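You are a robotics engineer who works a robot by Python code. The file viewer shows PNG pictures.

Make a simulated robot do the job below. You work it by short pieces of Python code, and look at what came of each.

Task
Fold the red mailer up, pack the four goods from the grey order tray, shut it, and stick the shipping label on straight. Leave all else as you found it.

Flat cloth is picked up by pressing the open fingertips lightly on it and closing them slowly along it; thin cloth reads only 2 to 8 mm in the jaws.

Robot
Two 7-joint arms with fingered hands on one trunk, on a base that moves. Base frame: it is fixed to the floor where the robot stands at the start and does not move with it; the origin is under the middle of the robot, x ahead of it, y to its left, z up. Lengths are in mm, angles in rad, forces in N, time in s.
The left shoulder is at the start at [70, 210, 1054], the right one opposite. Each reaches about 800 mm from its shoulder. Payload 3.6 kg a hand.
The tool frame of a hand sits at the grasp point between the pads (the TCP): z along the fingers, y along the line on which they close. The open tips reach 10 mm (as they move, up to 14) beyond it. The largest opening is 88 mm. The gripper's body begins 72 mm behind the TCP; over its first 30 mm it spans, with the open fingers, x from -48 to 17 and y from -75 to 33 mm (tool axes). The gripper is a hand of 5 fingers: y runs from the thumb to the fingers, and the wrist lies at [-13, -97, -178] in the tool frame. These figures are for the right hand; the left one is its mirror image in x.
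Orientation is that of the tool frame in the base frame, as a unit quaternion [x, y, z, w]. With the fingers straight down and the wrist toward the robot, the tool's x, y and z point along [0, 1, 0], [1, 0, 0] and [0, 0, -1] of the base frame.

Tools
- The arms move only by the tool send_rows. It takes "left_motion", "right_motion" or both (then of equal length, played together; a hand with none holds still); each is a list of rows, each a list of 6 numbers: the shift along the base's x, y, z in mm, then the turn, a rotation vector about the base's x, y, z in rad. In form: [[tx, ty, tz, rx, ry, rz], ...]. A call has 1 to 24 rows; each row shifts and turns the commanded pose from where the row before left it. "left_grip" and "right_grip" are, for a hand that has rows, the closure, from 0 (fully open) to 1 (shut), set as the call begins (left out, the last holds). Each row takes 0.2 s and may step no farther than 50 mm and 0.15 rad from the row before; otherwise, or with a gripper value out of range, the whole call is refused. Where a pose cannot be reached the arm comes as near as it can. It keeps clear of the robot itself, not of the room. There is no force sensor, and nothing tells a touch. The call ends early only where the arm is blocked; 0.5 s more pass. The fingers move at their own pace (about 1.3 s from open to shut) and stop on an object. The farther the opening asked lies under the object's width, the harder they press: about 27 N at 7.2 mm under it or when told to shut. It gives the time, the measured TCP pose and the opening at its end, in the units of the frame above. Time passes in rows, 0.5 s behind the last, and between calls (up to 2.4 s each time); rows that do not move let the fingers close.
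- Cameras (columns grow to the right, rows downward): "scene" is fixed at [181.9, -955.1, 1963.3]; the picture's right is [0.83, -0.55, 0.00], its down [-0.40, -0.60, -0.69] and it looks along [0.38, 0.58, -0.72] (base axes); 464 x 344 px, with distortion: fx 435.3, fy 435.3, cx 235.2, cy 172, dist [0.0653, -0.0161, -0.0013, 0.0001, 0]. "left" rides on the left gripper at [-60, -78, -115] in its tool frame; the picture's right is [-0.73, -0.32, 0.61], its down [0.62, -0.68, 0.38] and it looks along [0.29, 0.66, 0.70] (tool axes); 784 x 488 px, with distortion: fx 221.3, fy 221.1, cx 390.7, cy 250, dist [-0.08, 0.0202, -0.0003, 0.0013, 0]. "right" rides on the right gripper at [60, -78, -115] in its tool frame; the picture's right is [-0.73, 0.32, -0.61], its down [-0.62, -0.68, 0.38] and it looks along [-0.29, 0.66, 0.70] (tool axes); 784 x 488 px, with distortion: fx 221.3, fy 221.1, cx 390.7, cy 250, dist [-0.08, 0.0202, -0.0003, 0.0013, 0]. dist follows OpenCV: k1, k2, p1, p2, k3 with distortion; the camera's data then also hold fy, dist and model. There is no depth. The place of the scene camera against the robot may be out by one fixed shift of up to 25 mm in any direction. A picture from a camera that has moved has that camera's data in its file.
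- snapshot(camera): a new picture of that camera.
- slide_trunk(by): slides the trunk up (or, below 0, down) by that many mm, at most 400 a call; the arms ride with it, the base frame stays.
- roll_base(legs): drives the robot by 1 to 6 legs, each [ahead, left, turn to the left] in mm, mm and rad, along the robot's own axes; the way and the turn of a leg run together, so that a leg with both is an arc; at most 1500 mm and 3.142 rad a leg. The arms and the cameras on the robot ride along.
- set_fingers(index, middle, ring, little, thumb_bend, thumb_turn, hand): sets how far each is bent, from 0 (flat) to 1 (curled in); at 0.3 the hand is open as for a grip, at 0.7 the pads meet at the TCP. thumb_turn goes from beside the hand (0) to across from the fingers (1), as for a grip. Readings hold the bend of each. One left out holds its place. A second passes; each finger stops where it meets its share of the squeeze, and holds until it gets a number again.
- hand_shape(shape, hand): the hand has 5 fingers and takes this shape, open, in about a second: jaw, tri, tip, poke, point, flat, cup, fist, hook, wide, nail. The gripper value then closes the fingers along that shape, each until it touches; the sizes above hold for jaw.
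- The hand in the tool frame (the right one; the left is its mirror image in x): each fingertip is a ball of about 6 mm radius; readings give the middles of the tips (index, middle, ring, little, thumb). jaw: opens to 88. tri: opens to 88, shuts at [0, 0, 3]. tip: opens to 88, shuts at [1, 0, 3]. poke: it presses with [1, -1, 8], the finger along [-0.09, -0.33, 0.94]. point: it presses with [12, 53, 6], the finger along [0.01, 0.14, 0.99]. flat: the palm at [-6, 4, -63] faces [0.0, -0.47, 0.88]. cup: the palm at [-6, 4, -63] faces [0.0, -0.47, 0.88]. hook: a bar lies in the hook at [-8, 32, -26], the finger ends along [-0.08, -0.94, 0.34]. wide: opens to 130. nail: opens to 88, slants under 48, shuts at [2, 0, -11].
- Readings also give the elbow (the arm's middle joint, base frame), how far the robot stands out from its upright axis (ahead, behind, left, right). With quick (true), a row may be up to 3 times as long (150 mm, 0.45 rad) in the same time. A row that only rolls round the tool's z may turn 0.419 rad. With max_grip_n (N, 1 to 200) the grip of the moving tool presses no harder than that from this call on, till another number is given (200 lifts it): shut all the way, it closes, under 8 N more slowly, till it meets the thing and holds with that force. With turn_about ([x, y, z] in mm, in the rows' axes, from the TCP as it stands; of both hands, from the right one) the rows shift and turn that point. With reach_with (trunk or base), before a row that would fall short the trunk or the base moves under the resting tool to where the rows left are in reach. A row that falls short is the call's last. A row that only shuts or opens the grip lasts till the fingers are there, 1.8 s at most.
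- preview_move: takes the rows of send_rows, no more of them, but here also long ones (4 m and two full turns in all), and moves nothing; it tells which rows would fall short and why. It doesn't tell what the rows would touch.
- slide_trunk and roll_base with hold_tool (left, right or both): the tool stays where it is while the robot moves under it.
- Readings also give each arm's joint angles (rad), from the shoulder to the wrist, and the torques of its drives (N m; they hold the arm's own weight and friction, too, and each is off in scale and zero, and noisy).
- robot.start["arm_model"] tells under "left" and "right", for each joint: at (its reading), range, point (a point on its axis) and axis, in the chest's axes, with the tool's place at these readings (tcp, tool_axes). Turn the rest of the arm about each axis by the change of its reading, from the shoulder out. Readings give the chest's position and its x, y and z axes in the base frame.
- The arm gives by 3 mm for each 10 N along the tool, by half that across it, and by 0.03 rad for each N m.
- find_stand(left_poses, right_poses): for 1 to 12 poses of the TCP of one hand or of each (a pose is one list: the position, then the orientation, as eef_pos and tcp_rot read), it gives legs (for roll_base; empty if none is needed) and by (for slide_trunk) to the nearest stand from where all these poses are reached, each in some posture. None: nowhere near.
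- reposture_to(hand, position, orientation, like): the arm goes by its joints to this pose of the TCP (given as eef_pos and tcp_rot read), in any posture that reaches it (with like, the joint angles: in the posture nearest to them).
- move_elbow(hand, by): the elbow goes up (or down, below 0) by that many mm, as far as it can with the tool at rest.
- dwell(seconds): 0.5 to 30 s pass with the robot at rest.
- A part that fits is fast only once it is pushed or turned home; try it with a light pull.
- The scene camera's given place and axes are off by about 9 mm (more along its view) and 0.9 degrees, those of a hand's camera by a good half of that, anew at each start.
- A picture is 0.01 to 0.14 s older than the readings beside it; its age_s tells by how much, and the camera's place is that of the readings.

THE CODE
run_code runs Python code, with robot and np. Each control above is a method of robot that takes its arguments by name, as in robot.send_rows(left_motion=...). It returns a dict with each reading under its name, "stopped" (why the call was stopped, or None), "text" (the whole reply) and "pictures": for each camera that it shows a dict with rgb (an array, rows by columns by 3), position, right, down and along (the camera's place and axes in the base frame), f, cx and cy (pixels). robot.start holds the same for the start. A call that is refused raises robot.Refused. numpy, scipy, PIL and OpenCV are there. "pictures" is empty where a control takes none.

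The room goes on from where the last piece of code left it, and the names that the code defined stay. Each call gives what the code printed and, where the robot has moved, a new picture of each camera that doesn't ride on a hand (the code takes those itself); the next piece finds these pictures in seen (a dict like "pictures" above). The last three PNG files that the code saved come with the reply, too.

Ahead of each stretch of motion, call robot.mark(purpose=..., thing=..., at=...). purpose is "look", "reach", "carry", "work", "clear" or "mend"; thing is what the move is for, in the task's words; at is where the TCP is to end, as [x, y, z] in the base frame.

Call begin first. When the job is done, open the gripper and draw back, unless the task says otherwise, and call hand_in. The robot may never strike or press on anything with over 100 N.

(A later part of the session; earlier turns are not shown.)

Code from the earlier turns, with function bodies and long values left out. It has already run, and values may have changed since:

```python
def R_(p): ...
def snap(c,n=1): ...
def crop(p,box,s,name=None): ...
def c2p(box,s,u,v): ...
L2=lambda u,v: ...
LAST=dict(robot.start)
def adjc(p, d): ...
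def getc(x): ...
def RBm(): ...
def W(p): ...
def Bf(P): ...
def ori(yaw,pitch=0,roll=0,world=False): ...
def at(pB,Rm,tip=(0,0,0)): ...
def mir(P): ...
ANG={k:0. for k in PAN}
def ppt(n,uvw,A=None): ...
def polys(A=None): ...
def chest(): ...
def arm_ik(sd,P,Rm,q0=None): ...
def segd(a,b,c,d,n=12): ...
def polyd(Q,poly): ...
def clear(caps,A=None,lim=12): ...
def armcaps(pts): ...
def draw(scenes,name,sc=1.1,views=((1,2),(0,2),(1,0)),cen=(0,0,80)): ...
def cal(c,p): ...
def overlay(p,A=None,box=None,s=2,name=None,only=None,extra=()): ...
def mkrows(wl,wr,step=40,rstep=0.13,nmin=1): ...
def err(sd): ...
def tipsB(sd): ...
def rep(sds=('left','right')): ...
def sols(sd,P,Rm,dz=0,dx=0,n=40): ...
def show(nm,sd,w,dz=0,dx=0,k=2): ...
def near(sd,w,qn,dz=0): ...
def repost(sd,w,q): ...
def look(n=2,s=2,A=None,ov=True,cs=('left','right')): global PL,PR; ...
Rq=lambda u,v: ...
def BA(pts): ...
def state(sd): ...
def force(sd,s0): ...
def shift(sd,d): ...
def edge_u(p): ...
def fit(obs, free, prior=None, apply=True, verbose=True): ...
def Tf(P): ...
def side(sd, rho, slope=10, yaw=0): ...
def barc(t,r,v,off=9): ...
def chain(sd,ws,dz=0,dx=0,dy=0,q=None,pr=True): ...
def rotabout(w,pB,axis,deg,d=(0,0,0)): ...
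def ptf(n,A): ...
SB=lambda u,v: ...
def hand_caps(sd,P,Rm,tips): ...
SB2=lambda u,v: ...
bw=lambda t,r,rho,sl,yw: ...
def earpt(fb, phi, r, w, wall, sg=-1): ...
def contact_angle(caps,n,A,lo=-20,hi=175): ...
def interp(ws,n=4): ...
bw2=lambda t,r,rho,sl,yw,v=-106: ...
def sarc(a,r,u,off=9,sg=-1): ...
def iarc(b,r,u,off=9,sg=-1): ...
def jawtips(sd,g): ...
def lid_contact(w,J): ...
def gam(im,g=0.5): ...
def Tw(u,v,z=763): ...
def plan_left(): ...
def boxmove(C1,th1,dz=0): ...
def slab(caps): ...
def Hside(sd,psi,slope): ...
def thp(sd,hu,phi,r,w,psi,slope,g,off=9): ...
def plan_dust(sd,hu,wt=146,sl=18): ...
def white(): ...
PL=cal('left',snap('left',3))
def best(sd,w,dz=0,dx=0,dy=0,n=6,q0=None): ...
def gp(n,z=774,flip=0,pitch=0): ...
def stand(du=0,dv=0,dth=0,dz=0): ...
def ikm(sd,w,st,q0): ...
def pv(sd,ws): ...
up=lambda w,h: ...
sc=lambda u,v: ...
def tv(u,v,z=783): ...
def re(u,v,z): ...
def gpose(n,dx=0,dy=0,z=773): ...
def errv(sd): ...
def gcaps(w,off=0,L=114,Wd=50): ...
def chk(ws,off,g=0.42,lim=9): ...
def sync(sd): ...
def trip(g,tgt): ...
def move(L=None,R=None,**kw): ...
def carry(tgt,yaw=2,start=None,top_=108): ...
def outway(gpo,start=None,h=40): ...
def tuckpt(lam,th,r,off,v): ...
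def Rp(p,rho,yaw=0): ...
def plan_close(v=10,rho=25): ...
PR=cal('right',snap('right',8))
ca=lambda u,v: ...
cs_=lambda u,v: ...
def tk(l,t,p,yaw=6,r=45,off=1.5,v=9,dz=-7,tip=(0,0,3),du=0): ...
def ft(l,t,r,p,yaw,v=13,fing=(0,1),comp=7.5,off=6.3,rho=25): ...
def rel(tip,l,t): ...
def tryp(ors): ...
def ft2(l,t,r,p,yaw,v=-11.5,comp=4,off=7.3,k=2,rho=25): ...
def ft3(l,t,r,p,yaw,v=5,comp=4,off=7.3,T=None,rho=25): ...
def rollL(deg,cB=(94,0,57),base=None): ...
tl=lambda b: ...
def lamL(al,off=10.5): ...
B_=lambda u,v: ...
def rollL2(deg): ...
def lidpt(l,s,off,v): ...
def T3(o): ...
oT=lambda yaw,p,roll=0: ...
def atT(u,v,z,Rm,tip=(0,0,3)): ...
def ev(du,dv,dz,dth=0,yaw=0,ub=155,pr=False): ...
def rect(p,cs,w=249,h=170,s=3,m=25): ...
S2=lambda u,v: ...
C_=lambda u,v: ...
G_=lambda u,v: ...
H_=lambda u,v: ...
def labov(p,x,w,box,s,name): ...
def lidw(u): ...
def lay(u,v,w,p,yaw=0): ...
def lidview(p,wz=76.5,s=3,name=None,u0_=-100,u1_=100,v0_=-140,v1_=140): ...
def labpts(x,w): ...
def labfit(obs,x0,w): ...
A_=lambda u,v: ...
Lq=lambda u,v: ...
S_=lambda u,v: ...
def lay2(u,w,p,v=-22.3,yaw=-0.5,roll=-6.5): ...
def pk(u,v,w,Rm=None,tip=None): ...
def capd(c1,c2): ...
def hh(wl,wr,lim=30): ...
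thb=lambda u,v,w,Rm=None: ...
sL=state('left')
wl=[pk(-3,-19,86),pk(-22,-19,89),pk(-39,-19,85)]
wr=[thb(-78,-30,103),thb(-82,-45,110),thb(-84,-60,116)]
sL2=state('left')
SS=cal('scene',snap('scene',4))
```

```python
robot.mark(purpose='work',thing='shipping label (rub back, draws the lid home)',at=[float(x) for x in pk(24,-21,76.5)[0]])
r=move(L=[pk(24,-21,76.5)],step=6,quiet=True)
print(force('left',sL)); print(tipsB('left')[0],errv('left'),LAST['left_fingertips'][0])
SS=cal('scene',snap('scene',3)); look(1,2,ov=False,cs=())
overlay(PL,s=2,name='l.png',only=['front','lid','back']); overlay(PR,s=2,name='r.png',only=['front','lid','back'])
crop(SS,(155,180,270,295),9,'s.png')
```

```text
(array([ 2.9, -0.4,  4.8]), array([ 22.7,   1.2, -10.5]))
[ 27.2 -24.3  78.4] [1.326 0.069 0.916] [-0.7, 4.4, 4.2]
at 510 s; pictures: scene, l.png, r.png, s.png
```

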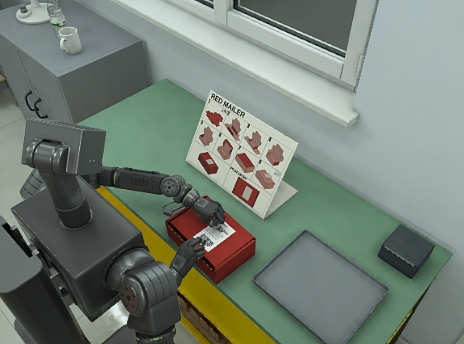

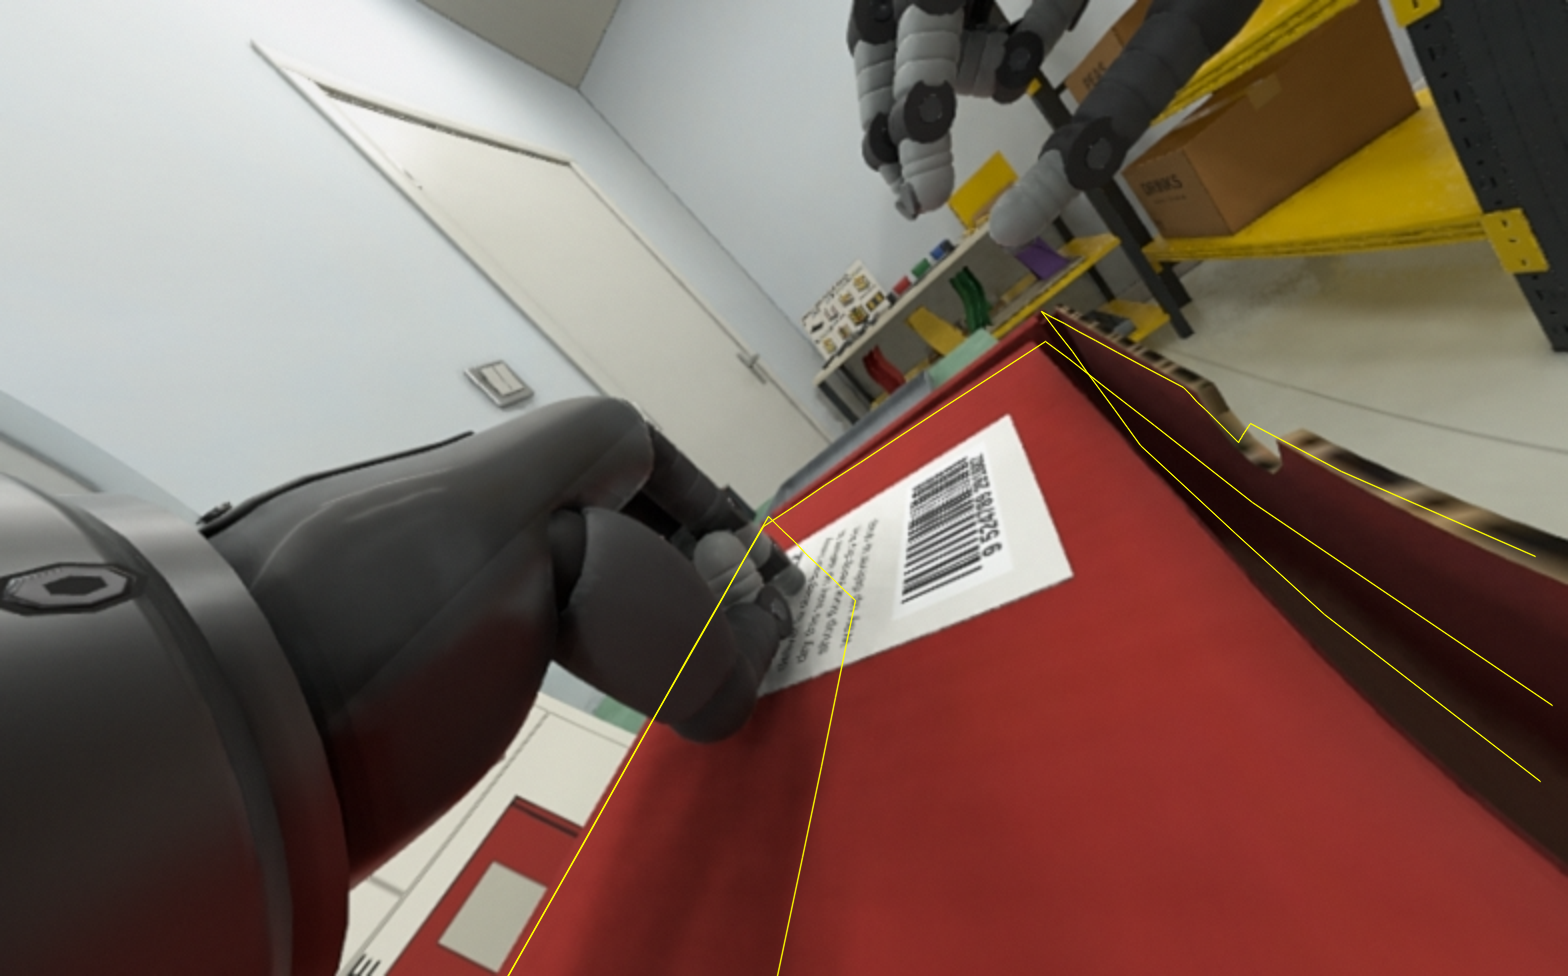

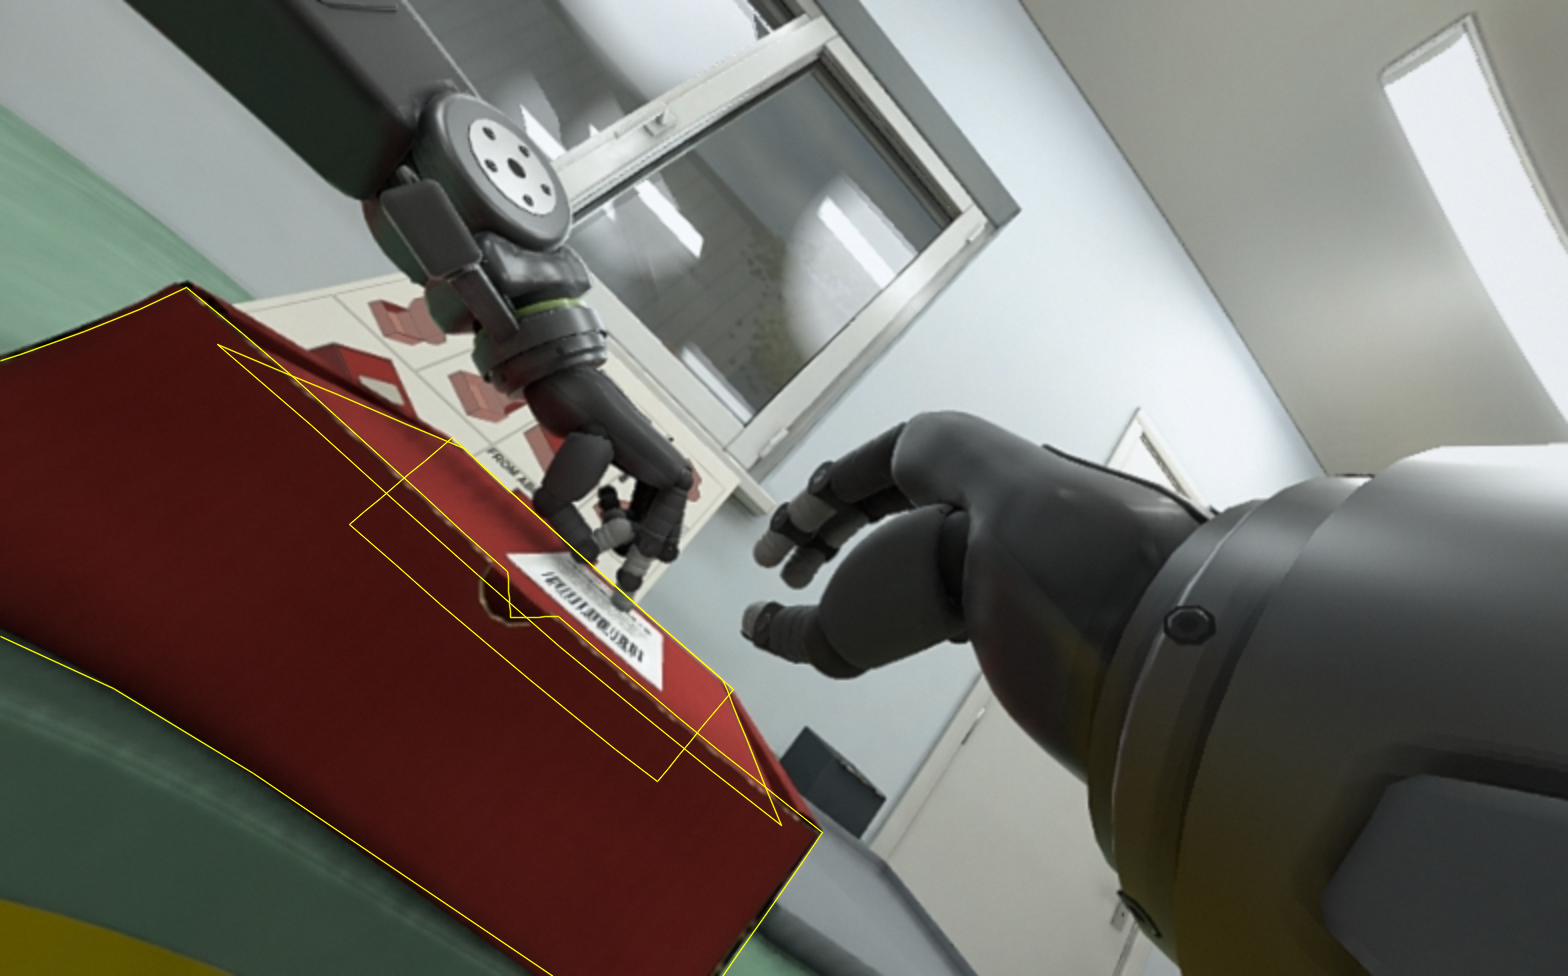

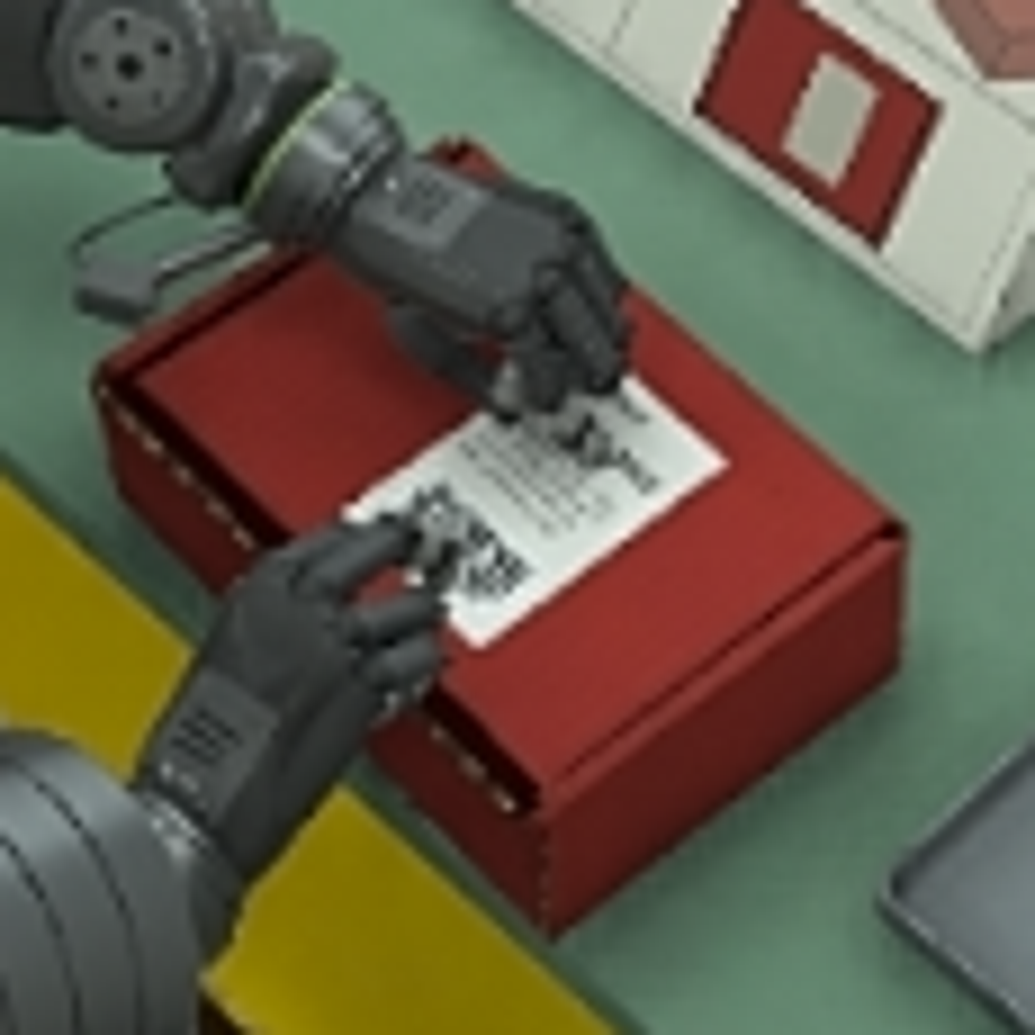

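```python
robot.mark(purpose='clear',thing='shipping label',at=[float(x) for x in pk(70,-10,125)[0]])
r=move(L=[pk(26,-21,88),pk(45,-17,112),pk(70,-10,125)],step=30,quiet=True)
sL=state('left'); print(tipsB('left')[0],errv('left'),LAST['left_fingertips'][0])
SS=cal('scene',snap('scene',4)); look(2,2,ov=False,cs=())
overlay(PL,s=2,name='l.png',only=[]); overlay(PR,s=2,name='r.png',only=[])
crop(SS,(155,180,270,295),9,'s.png')
```

```text
[ 69.6  -9.8 123.3] [ 1.396 -2.16  -0.484] [-2.4, -2.0, 2.4]
at 511 s; pictures: scene, l.png, r.png, s.png
```

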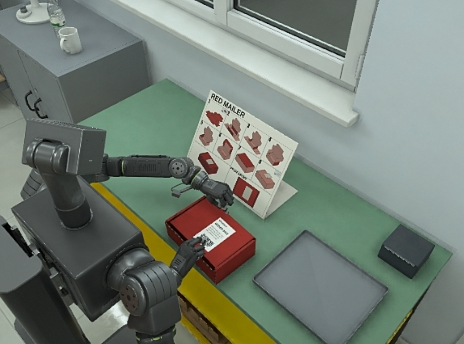

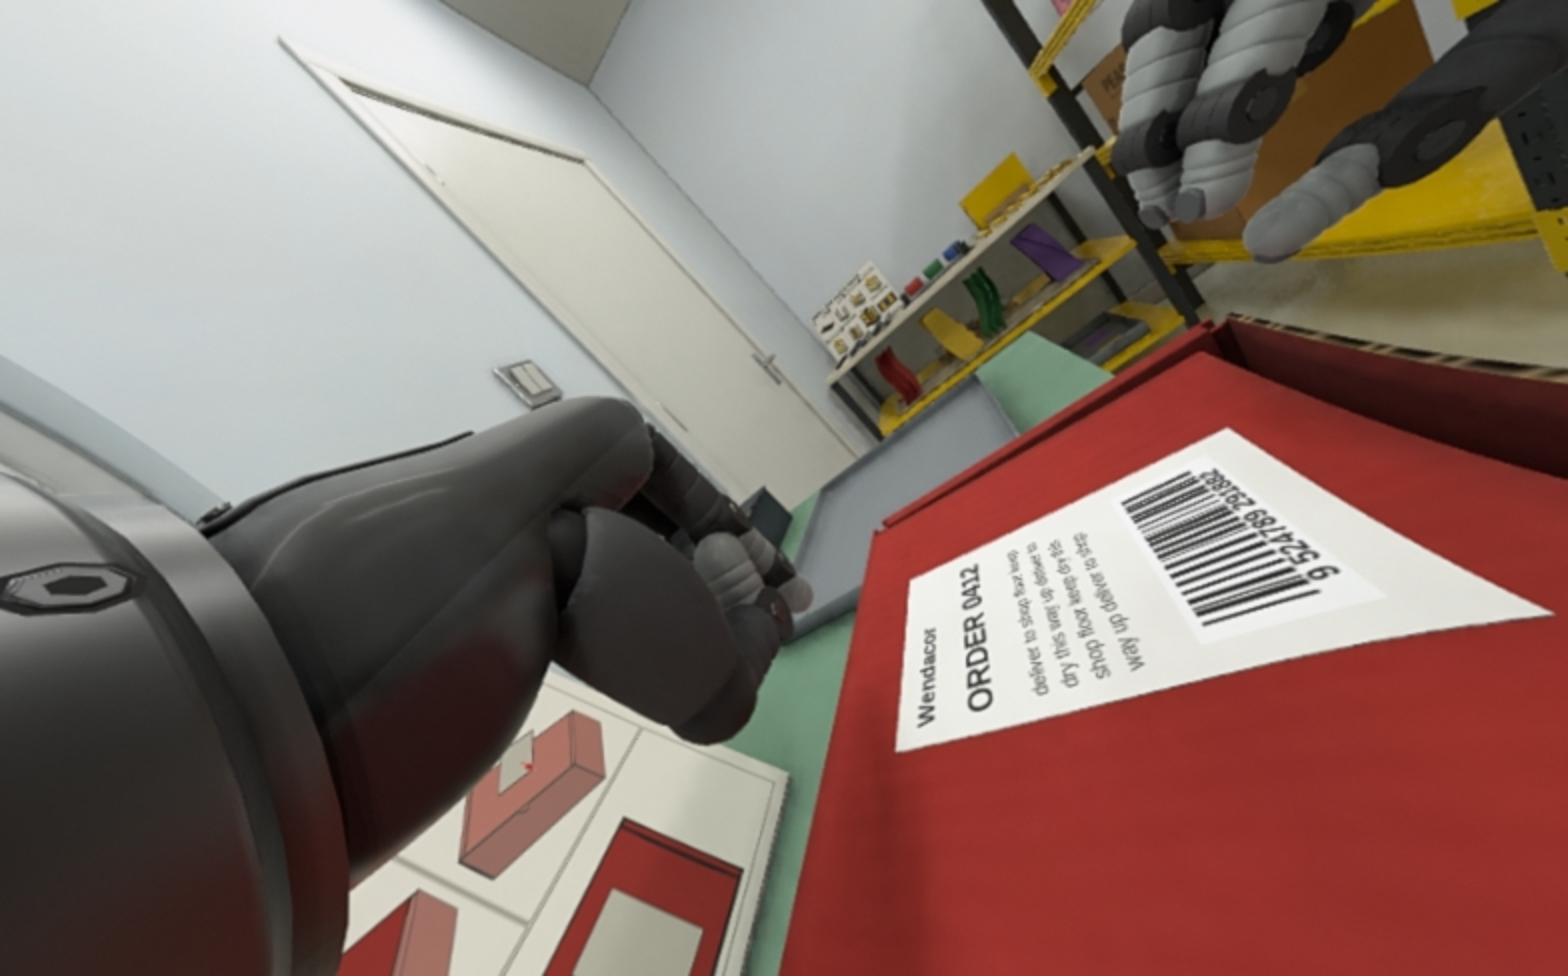

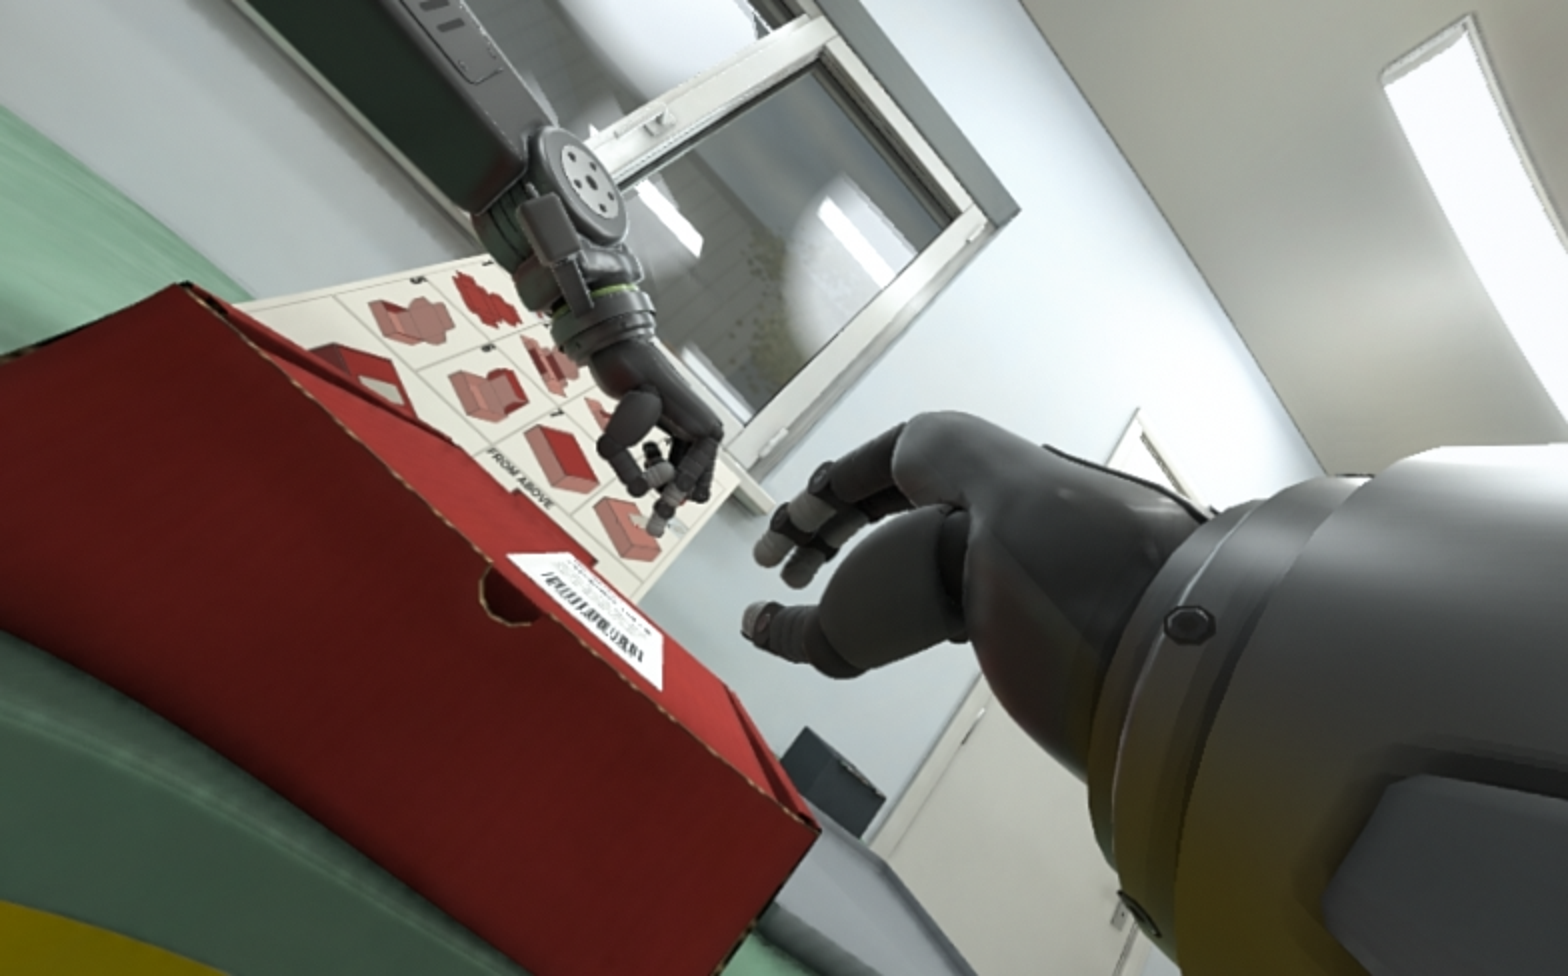

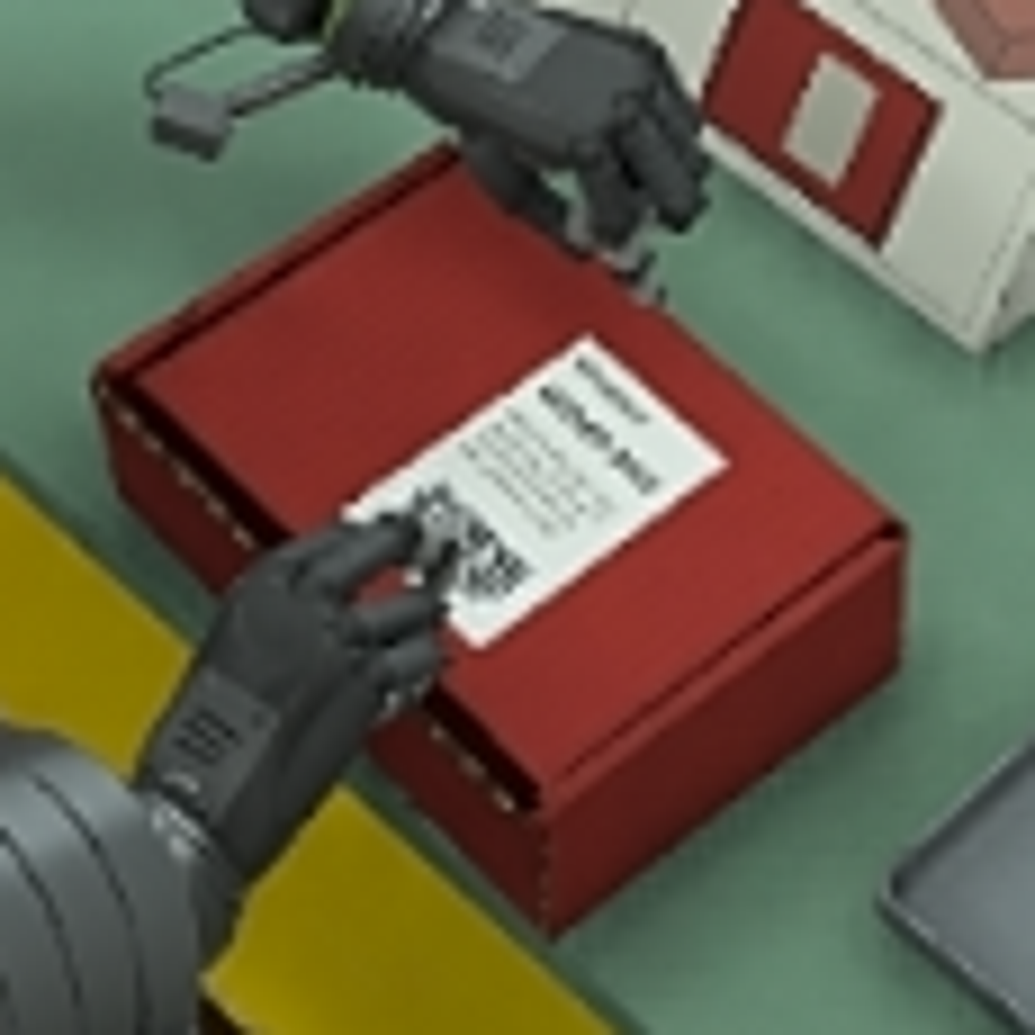

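```python
crop(PL,(560,130,680,220),9,'a.png'); crop(PL,(410,230,490,310),10,'b.png'); crop(PR,(240,230,420,420),6,'c.png')
cb=(155,180)
pts={'labFL':[(PL,L2(896,751)),(PR,L2(568,552)),(SS,c2p(cb,9,590,335))],
'labFR':[(PL,L2(909,580)),(PR,L2(662,633)),(SS,c2p(cb,9,729,463))],
'labNR':[(PL,L2(1228,428)),(PR,L2(662,690)),(SS,c2p(cb,9,480,648))],
'labNL':[(PL,L2(1554,613)),(PR,L2(506,554)),(SS,c2p(cb,9,342,512))],
'lidFR':[(PL,L2(1199,351)),(SS,c2p(cb,9,547,785))],
'lidBR':[(PL,L2(875,538)),(PR,L2(724,684)),(SS,c2p(cb,9,890,520))],
'frontTR':[(PL,L2(1232,317)),(PR,L2(820,829)),(SS,c2p(cb,9,540,822))]}
for k,o in pts.items():
    X=T3(o); print(k,X)
```

```text
labFL (array([ 619.016, -162.149,  838.351]), [np.float64(1.5), np.float64(0.6), np.float64(0.2)])
labFR (array([ 630.192, -237.822,  838.863]), [np.float64(1.1), np.float64(1.0), np.float64(0.6)])
labNR (array([ 516.884, -254.851,  835.387]), [np.float64(0.5), np.float64(1.3), np.float64(0.3)])
labNL (array([ 505.515, -179.498,  835.368]), [np.float64(2.9), np.float64(1.0), np.float64(0.2)])
lidFR (array([ 507.951, -313.824,  833.999]), [np.float64(0.3), np.float64(0.0)])
lidBR (array([ 665.124, -290.473,  837.416]), [np.float64(1.8), np.float64(1.0), np.float64(0.5)])
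frontTR (array([ 496.125, -324.561,  837.365]), [np.float64(5.1), np.float64(3.9), np.float64(0.8)])
at 511 s; pictures: a.png, b.png, c.png
```

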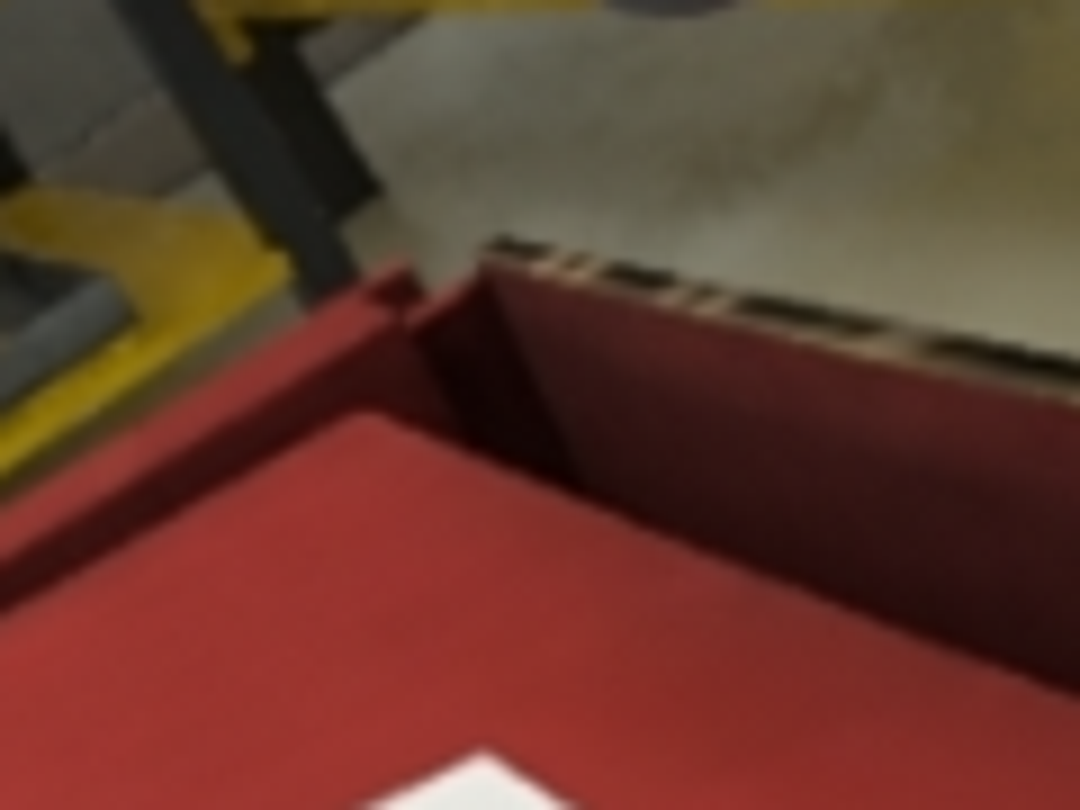

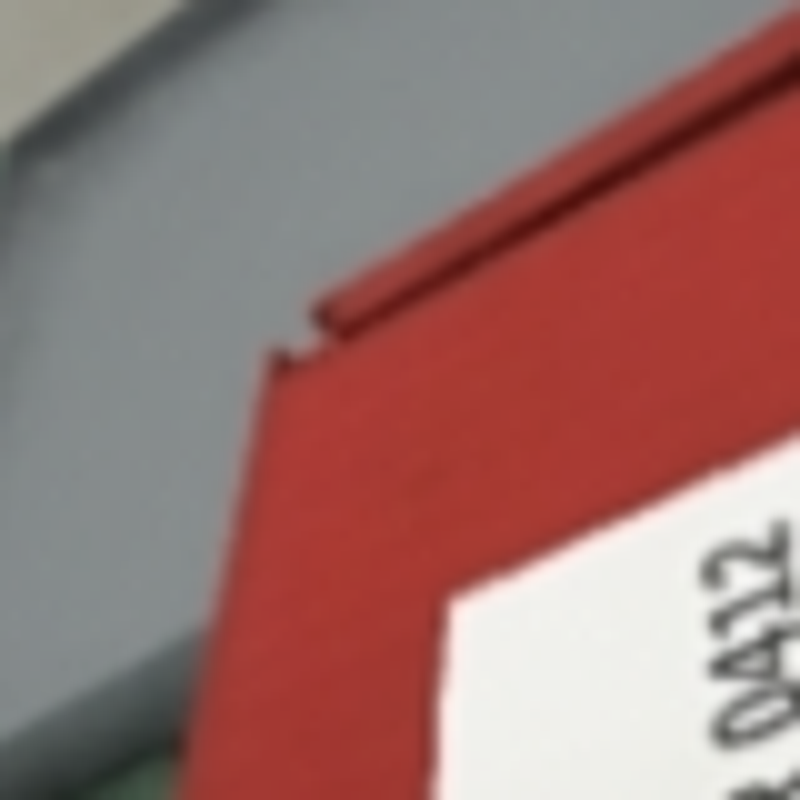

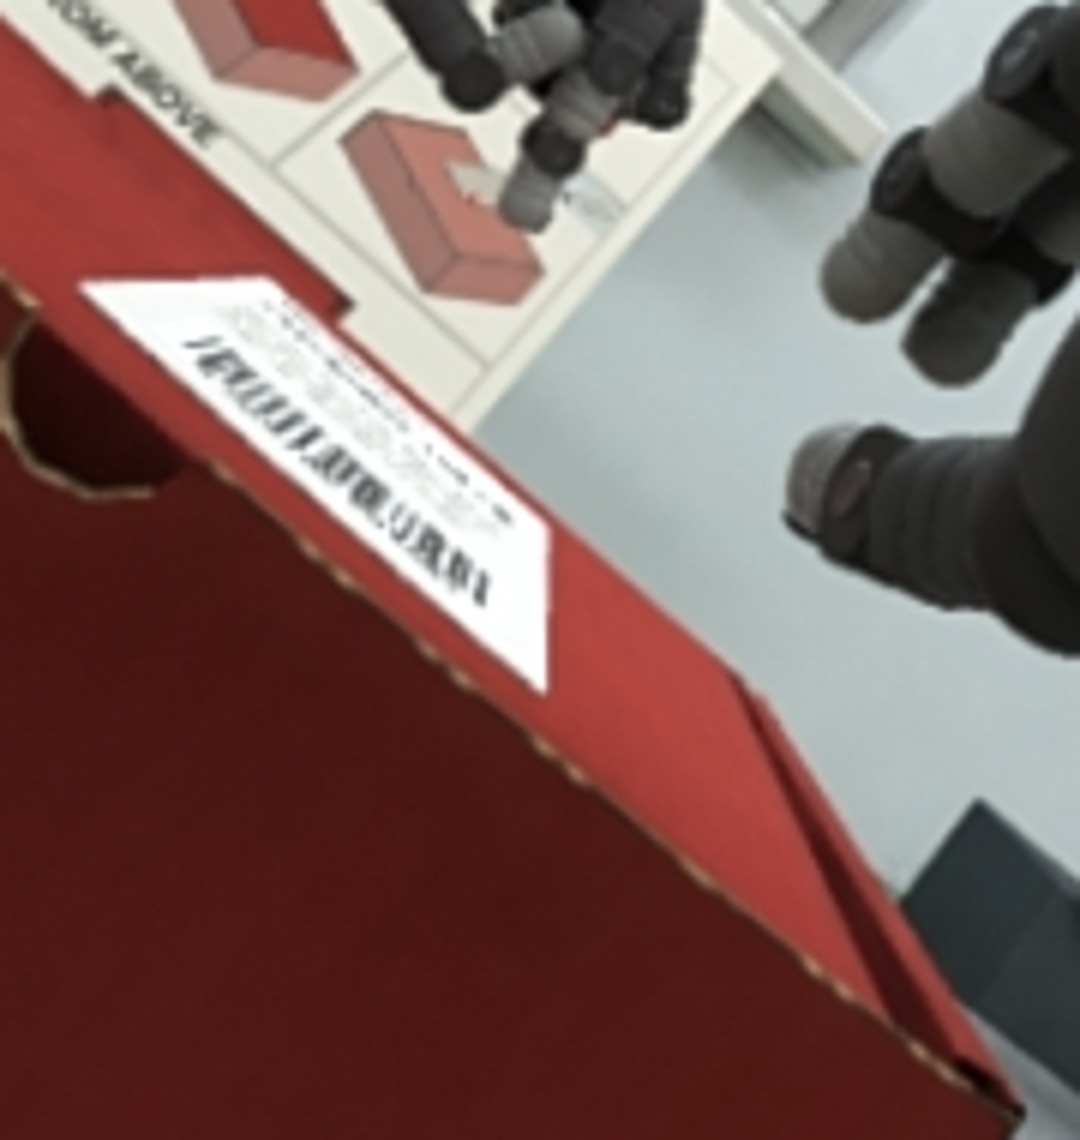

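```python
ANG['back']=85.5; ANG['lid']=96.0; ANG['front']=88.5
TP=np.array([-2.0,-0.5,2.7]); TH=np.array(LAST['right_fingertips'][4])
for yaw,p in[(-75,35),(-75,25),(-90,25),(-100,25)]:
    w=pk(92,-28,69,ori(yaw,p)); print(yaw,p,clear(hand_caps('left',*w,LAST['left_fingertips']),lim=14)); chain('left',[w])
wr=[thb(-100,-45,105),thb(-104,-32,80),thb(-98,-30,64),thb(-90,-30,64)]
chain('right',wr)
for b in wr: print(clear(hand_caps('right',*b,LAST['right_fingertips']),lim=12))
print(pv('right',wr)[:400])
```

```text
-75 35 {('t0', 'back'): -4, ('th', 'back'): 7, ('t4', 'back'): 9, ('t0', 'lid'): -4, ('thb', 'lid'): 12, ('th', 'lid'): -1, ('t4', 'lid'): 1}
[ 0.73  0.49 -1.03  1.59  1.75 -0.6  -0.97] err 0.0 0.0 mg 0.81 elb [ -48. -516.] 929.0 wr [ 158. -724.] 925.0
-75 25 {('t0', 'back'): -4, ('th', 'back'): 12, ('t4', 'back'): 14, ('t0', 'lid'): -3, ('th', 'lid'): 8, ('t4', 'lid'): 10}
[ 0.86  0.49 -1.15  1.62  1.53 -0.66 -0.66] err 0.0 0.0 mg 0.76 elb [ -24. -516.] 956.0 wr [ 162. -742.] 955.0
-90 25 {('t0', 'back'): -4, ('th', 'back'): 8, ('t4', 'back'): 10, ('t0', 'lid'): -4, ('th', 'lid'): 8, ('t4', 'lid'): 10}
[ 0.9   0.4  -1.1   1.4   1.84 -0.92 -1.08] err 0.0 0.0 mg 0.5 elb [  -9. -542.] 959.0 wr [ 205. -742.] 955.0
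-100 25 {('t0', 'back'): -4, ('th', 'back'): 11, ('t4', 'back'): 12, ('t0', 'lid'): -4, ('th', 'lid'): 11, ('t4', 'lid'): 12}
[ 0.95  0.32 -1.09  1.24  1.94 -1.11 -1.28] err 0.0 0.0 mg 0.3 elb [   4. -566.] 966.0 wr [ 233. -748.] 955.0
[-0.45  0.55 -0.97  2.37 -1.78 -0.95  1.45] err 0.0 0.0 mg 0.14 elb [ -344. -1203.] 878.0 wr [-206. -945.] 880.0
[-0.44  0.52 -1.    2.27 -1.84 -0.98  1.52] err 0.0 0.0 mg 0.25 elb [ -342. -1192.] 871.0 wr [-209. -932.] 855.0
[-0.41  0.51 -1.    2.21 -1.85 -0.98  1.57] err 0.0 0.0 mg 0.31 elb [ -336. -1189.] 867.0 wr [-203. -930.] 839.0
[-0.4   0.5  -0.98  2.2  -1.83 -0.97  1.57] err 0.1 0.0 mg 0.31 elb [ -332. -1187.] 865.0 wr [-195. -930.] 839.0
{}
{}
{('t0', 'front'): 3, ('t1', 'front'): 5, ('t4', 'front'): 6}
{('t0', 'front'): 5, ('t1', 'front'): 8, ('t4', 'front'): -2, ('t0', 'lid'): 9, ('t1', 'lid'): 10, ('t0', 'tuck'): 9, ('t1', 'tuck'): 10}
every row is in reach
right fingertips at the last pose, as now bent (base frame): [[485.0, -223.0, 849.0], [489.0, -236.0, 850.0], [444.0, -264.0, 859.0], [441.0, -276.0, 861.0], [476.0, -236.0, 828.0]]
at 511 s; pictures: scene
```

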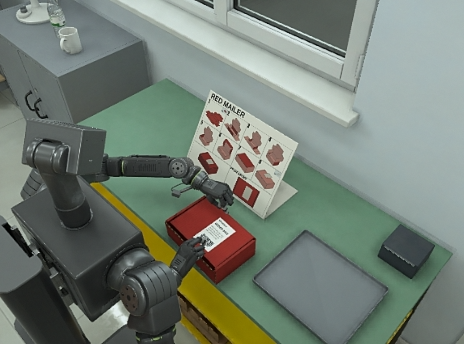

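```python
RLp=ori(-75,25)
wl=[pk(98,-22,105,ori(-75,29)),pk(105,-27,80),pk(101,-27,69.5)]
wr=[thb(-100,-45,105),thb(-104,-33,80),thb(-98,-30,66)]
robot.mark(purpose='mend',thing='red mailer (back wall leans out; set it upright)',at=[float(x) for x in pk(88.5,-27,69.5)[0]])
r=move(L=wl,R=wr,step=25,quiet=True)
sL=state('left'); sR=state('right'); eL=errv('left'); eR=errv('right')
print(tipsB('left')[0],tipsB('right')[[0,1,4]],eL,eR,LAST['left_fingertips'][0])
r=move(L=[pk(94,-27,69.5),pk(88.5,-27,69.5)],R=[thb(-92,-30,66),thb(-88,-30,66)],step=4,quiet=True)
print(force('left',sL),force('right',sR)); print(tipsB('left')[0],tipsB('right')[[0,1,4]],LAST['left_fingertips'][0],LAST['right_fingertips'][4])
SS=cal('scene',snap('scene',3)); look(1,2,ov=False,cs=())
overlay(PL,s=2,name='l.png',only=[]); overlay(PR,s=2,name='r.png',only=[])
crop(SS,(155,180,270,295),9,'s.png')
```

```text
[101.2 -26.4  67.3] [[-84.5 -19.7  88.4]
 [-82.1 -34.3  90.3]
 [-94.9 -30.8  67.7]] [-0.213  1.523 -3.158] [ 3.167 -0.27   1.68 ] [-2.1, 0.8, 2.2]
(array([ 3.3,  1. , -0.6]), array([-11.3,  -2.1,   2. ])) (array([-4.7,  0.7,  0.7]), array([7.1, 0. , 0.3]))
[ 89.9 -28.4  69.7] [[-78.  -18.1  88.7]
 [-75.6 -32.7  90.6]
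 [-88.5 -29.2  68. ]] [-1.7, 0.8, 2.3] [0.1, -12.8, 2.5]
at 514 s; pictures: scene, l.png, r.png, s.png
```

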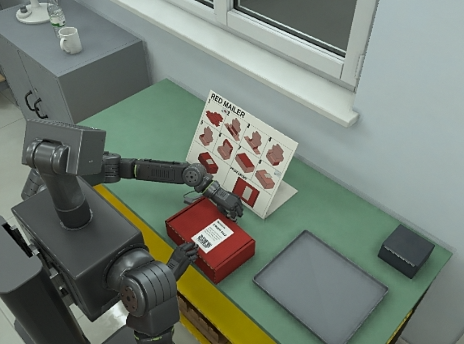

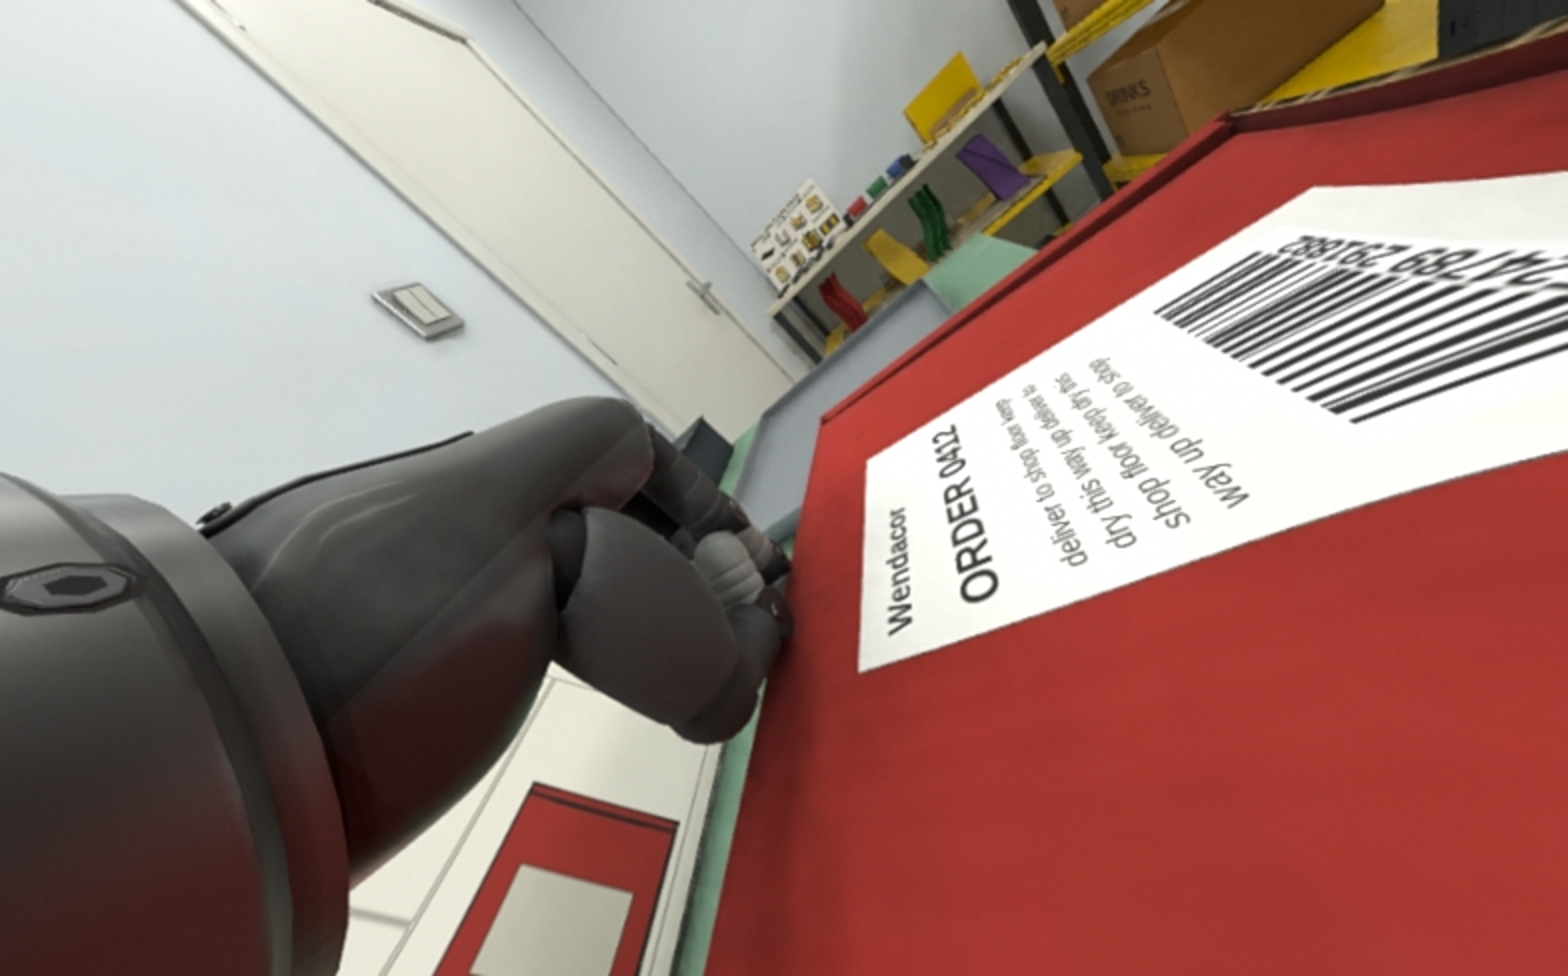

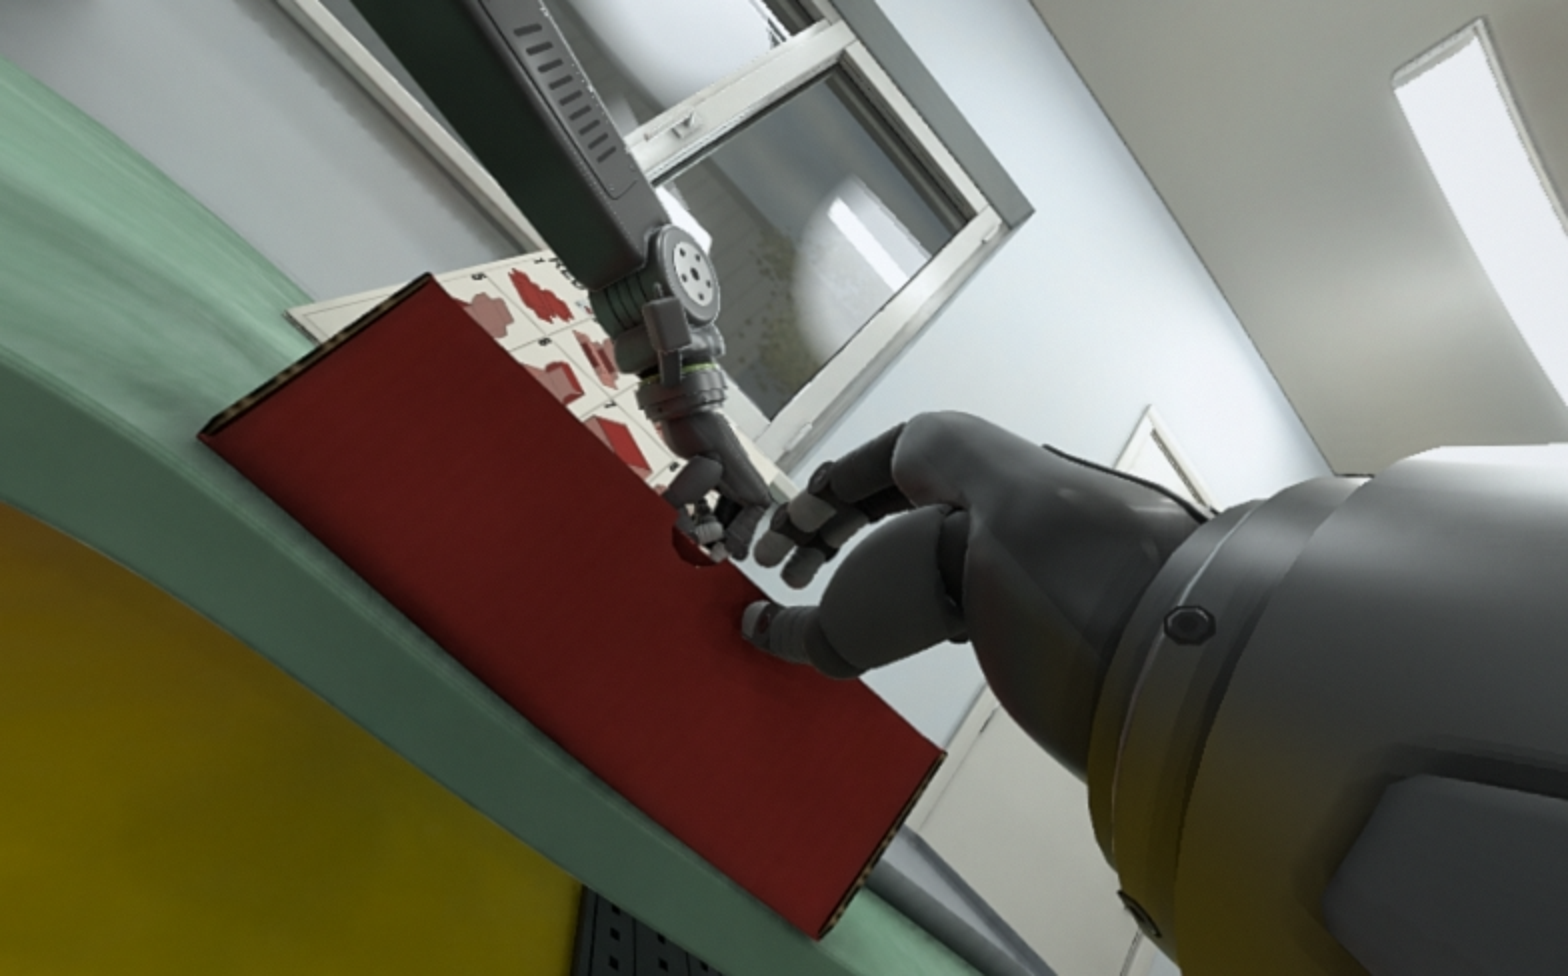

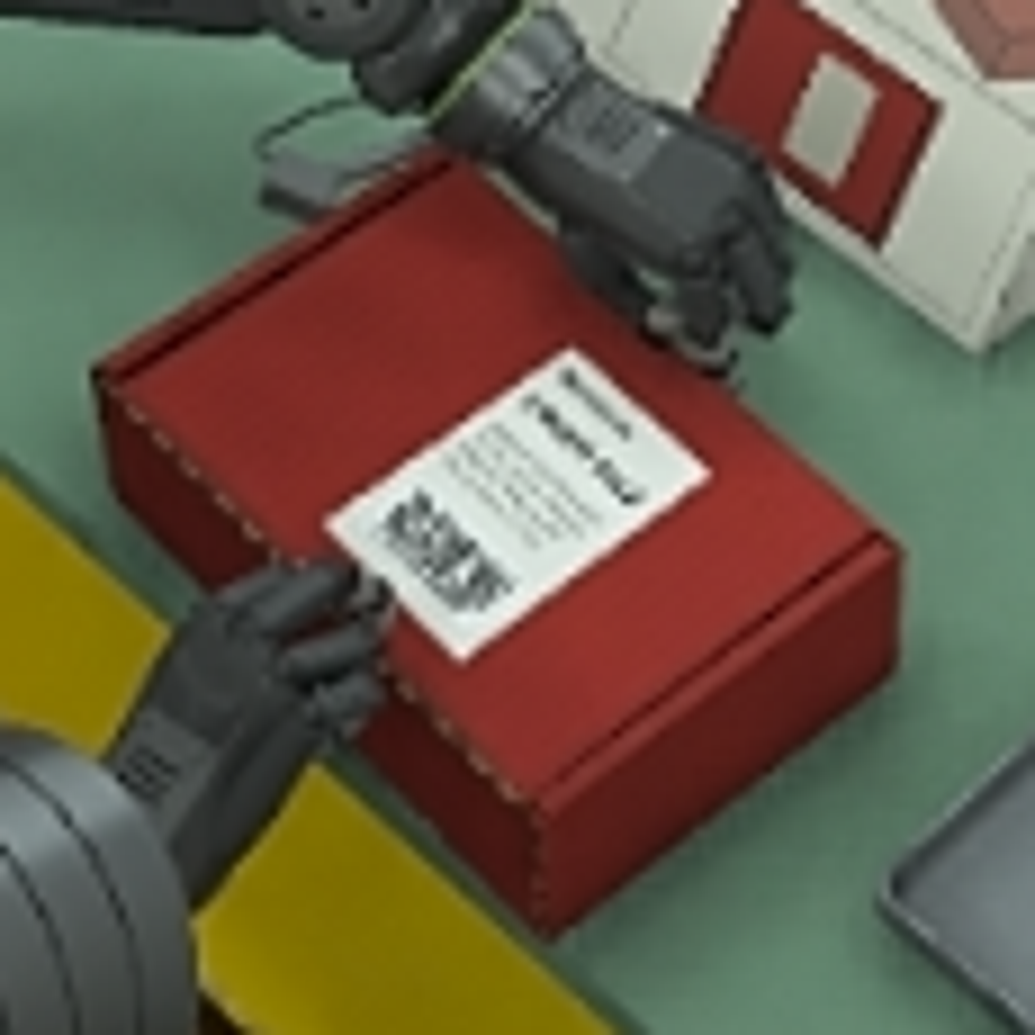

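```python
wl=[pk(98,-27,72),pk(100,-20,110),pk(80,10,170,ori(-68,25))]
wr=[thb(-98,-30,68),thb(-112,-30,90),thb(-112,-30,125)]
chain('right',wr); chain('left',wl)
robot.mark(purpose='clear',thing='red mailer',at=[float(x) for x in wl[-1][0]])
r=move(L=wl,R=wr,step=30,quiet=True)
SS=cal('scene',snap('scene',4)); look(2,2,ov=False,cs=())
overlay(PL,s=2,name='l.png',only=[]); overlay(PR,s=2,name='r.png',only=[])
crop(SS,(155,180,270,295),9,'s.png')
```

```text
[-0.42  0.51 -1.    2.23 -1.85 -0.98  1.55] err 0.0 0.0 mg 0.28 elb [ -337. -1189.] 867.0 wr [-203. -930.] 843.0
[-0.46  0.52 -1.02  2.31 -1.86 -0.98  1.49] err 0.0 0.0 mg 0.2 elb [ -348. -1191.] 873.0 wr [-217. -929.] 865.0
[-0.48  0.5  -1.01  2.43 -1.8  -0.94  1.35] err 0.0 0.0 mg 0.09 elb [ -355. -1186.] 873.0 wr [-217. -929.] 900.0
[ 0.88  0.48 -1.16  1.6   1.55 -0.66 -0.67] err 0.0 0.0 mg 0.75 elb [ -20. -517.] 958.0 wr [ 168. -741.] 958.0
[ 0.94  0.52 -1.14  1.66  1.55 -0.71 -0.58] err 0.0 0.0 mg 0.71 elb [ -13. -507.] 975.0 wr [ 170. -734.] 996.0
[ 1.01  0.67 -1.12  1.93  1.36 -0.71 -0.19] err 0.0 0.0 mg 0.59 elb [ -23. -464.] 1005.0 wr [ 132. -708.] 1056.0
at 516 s; pictures: scene, l.png, r.png, s.png
```

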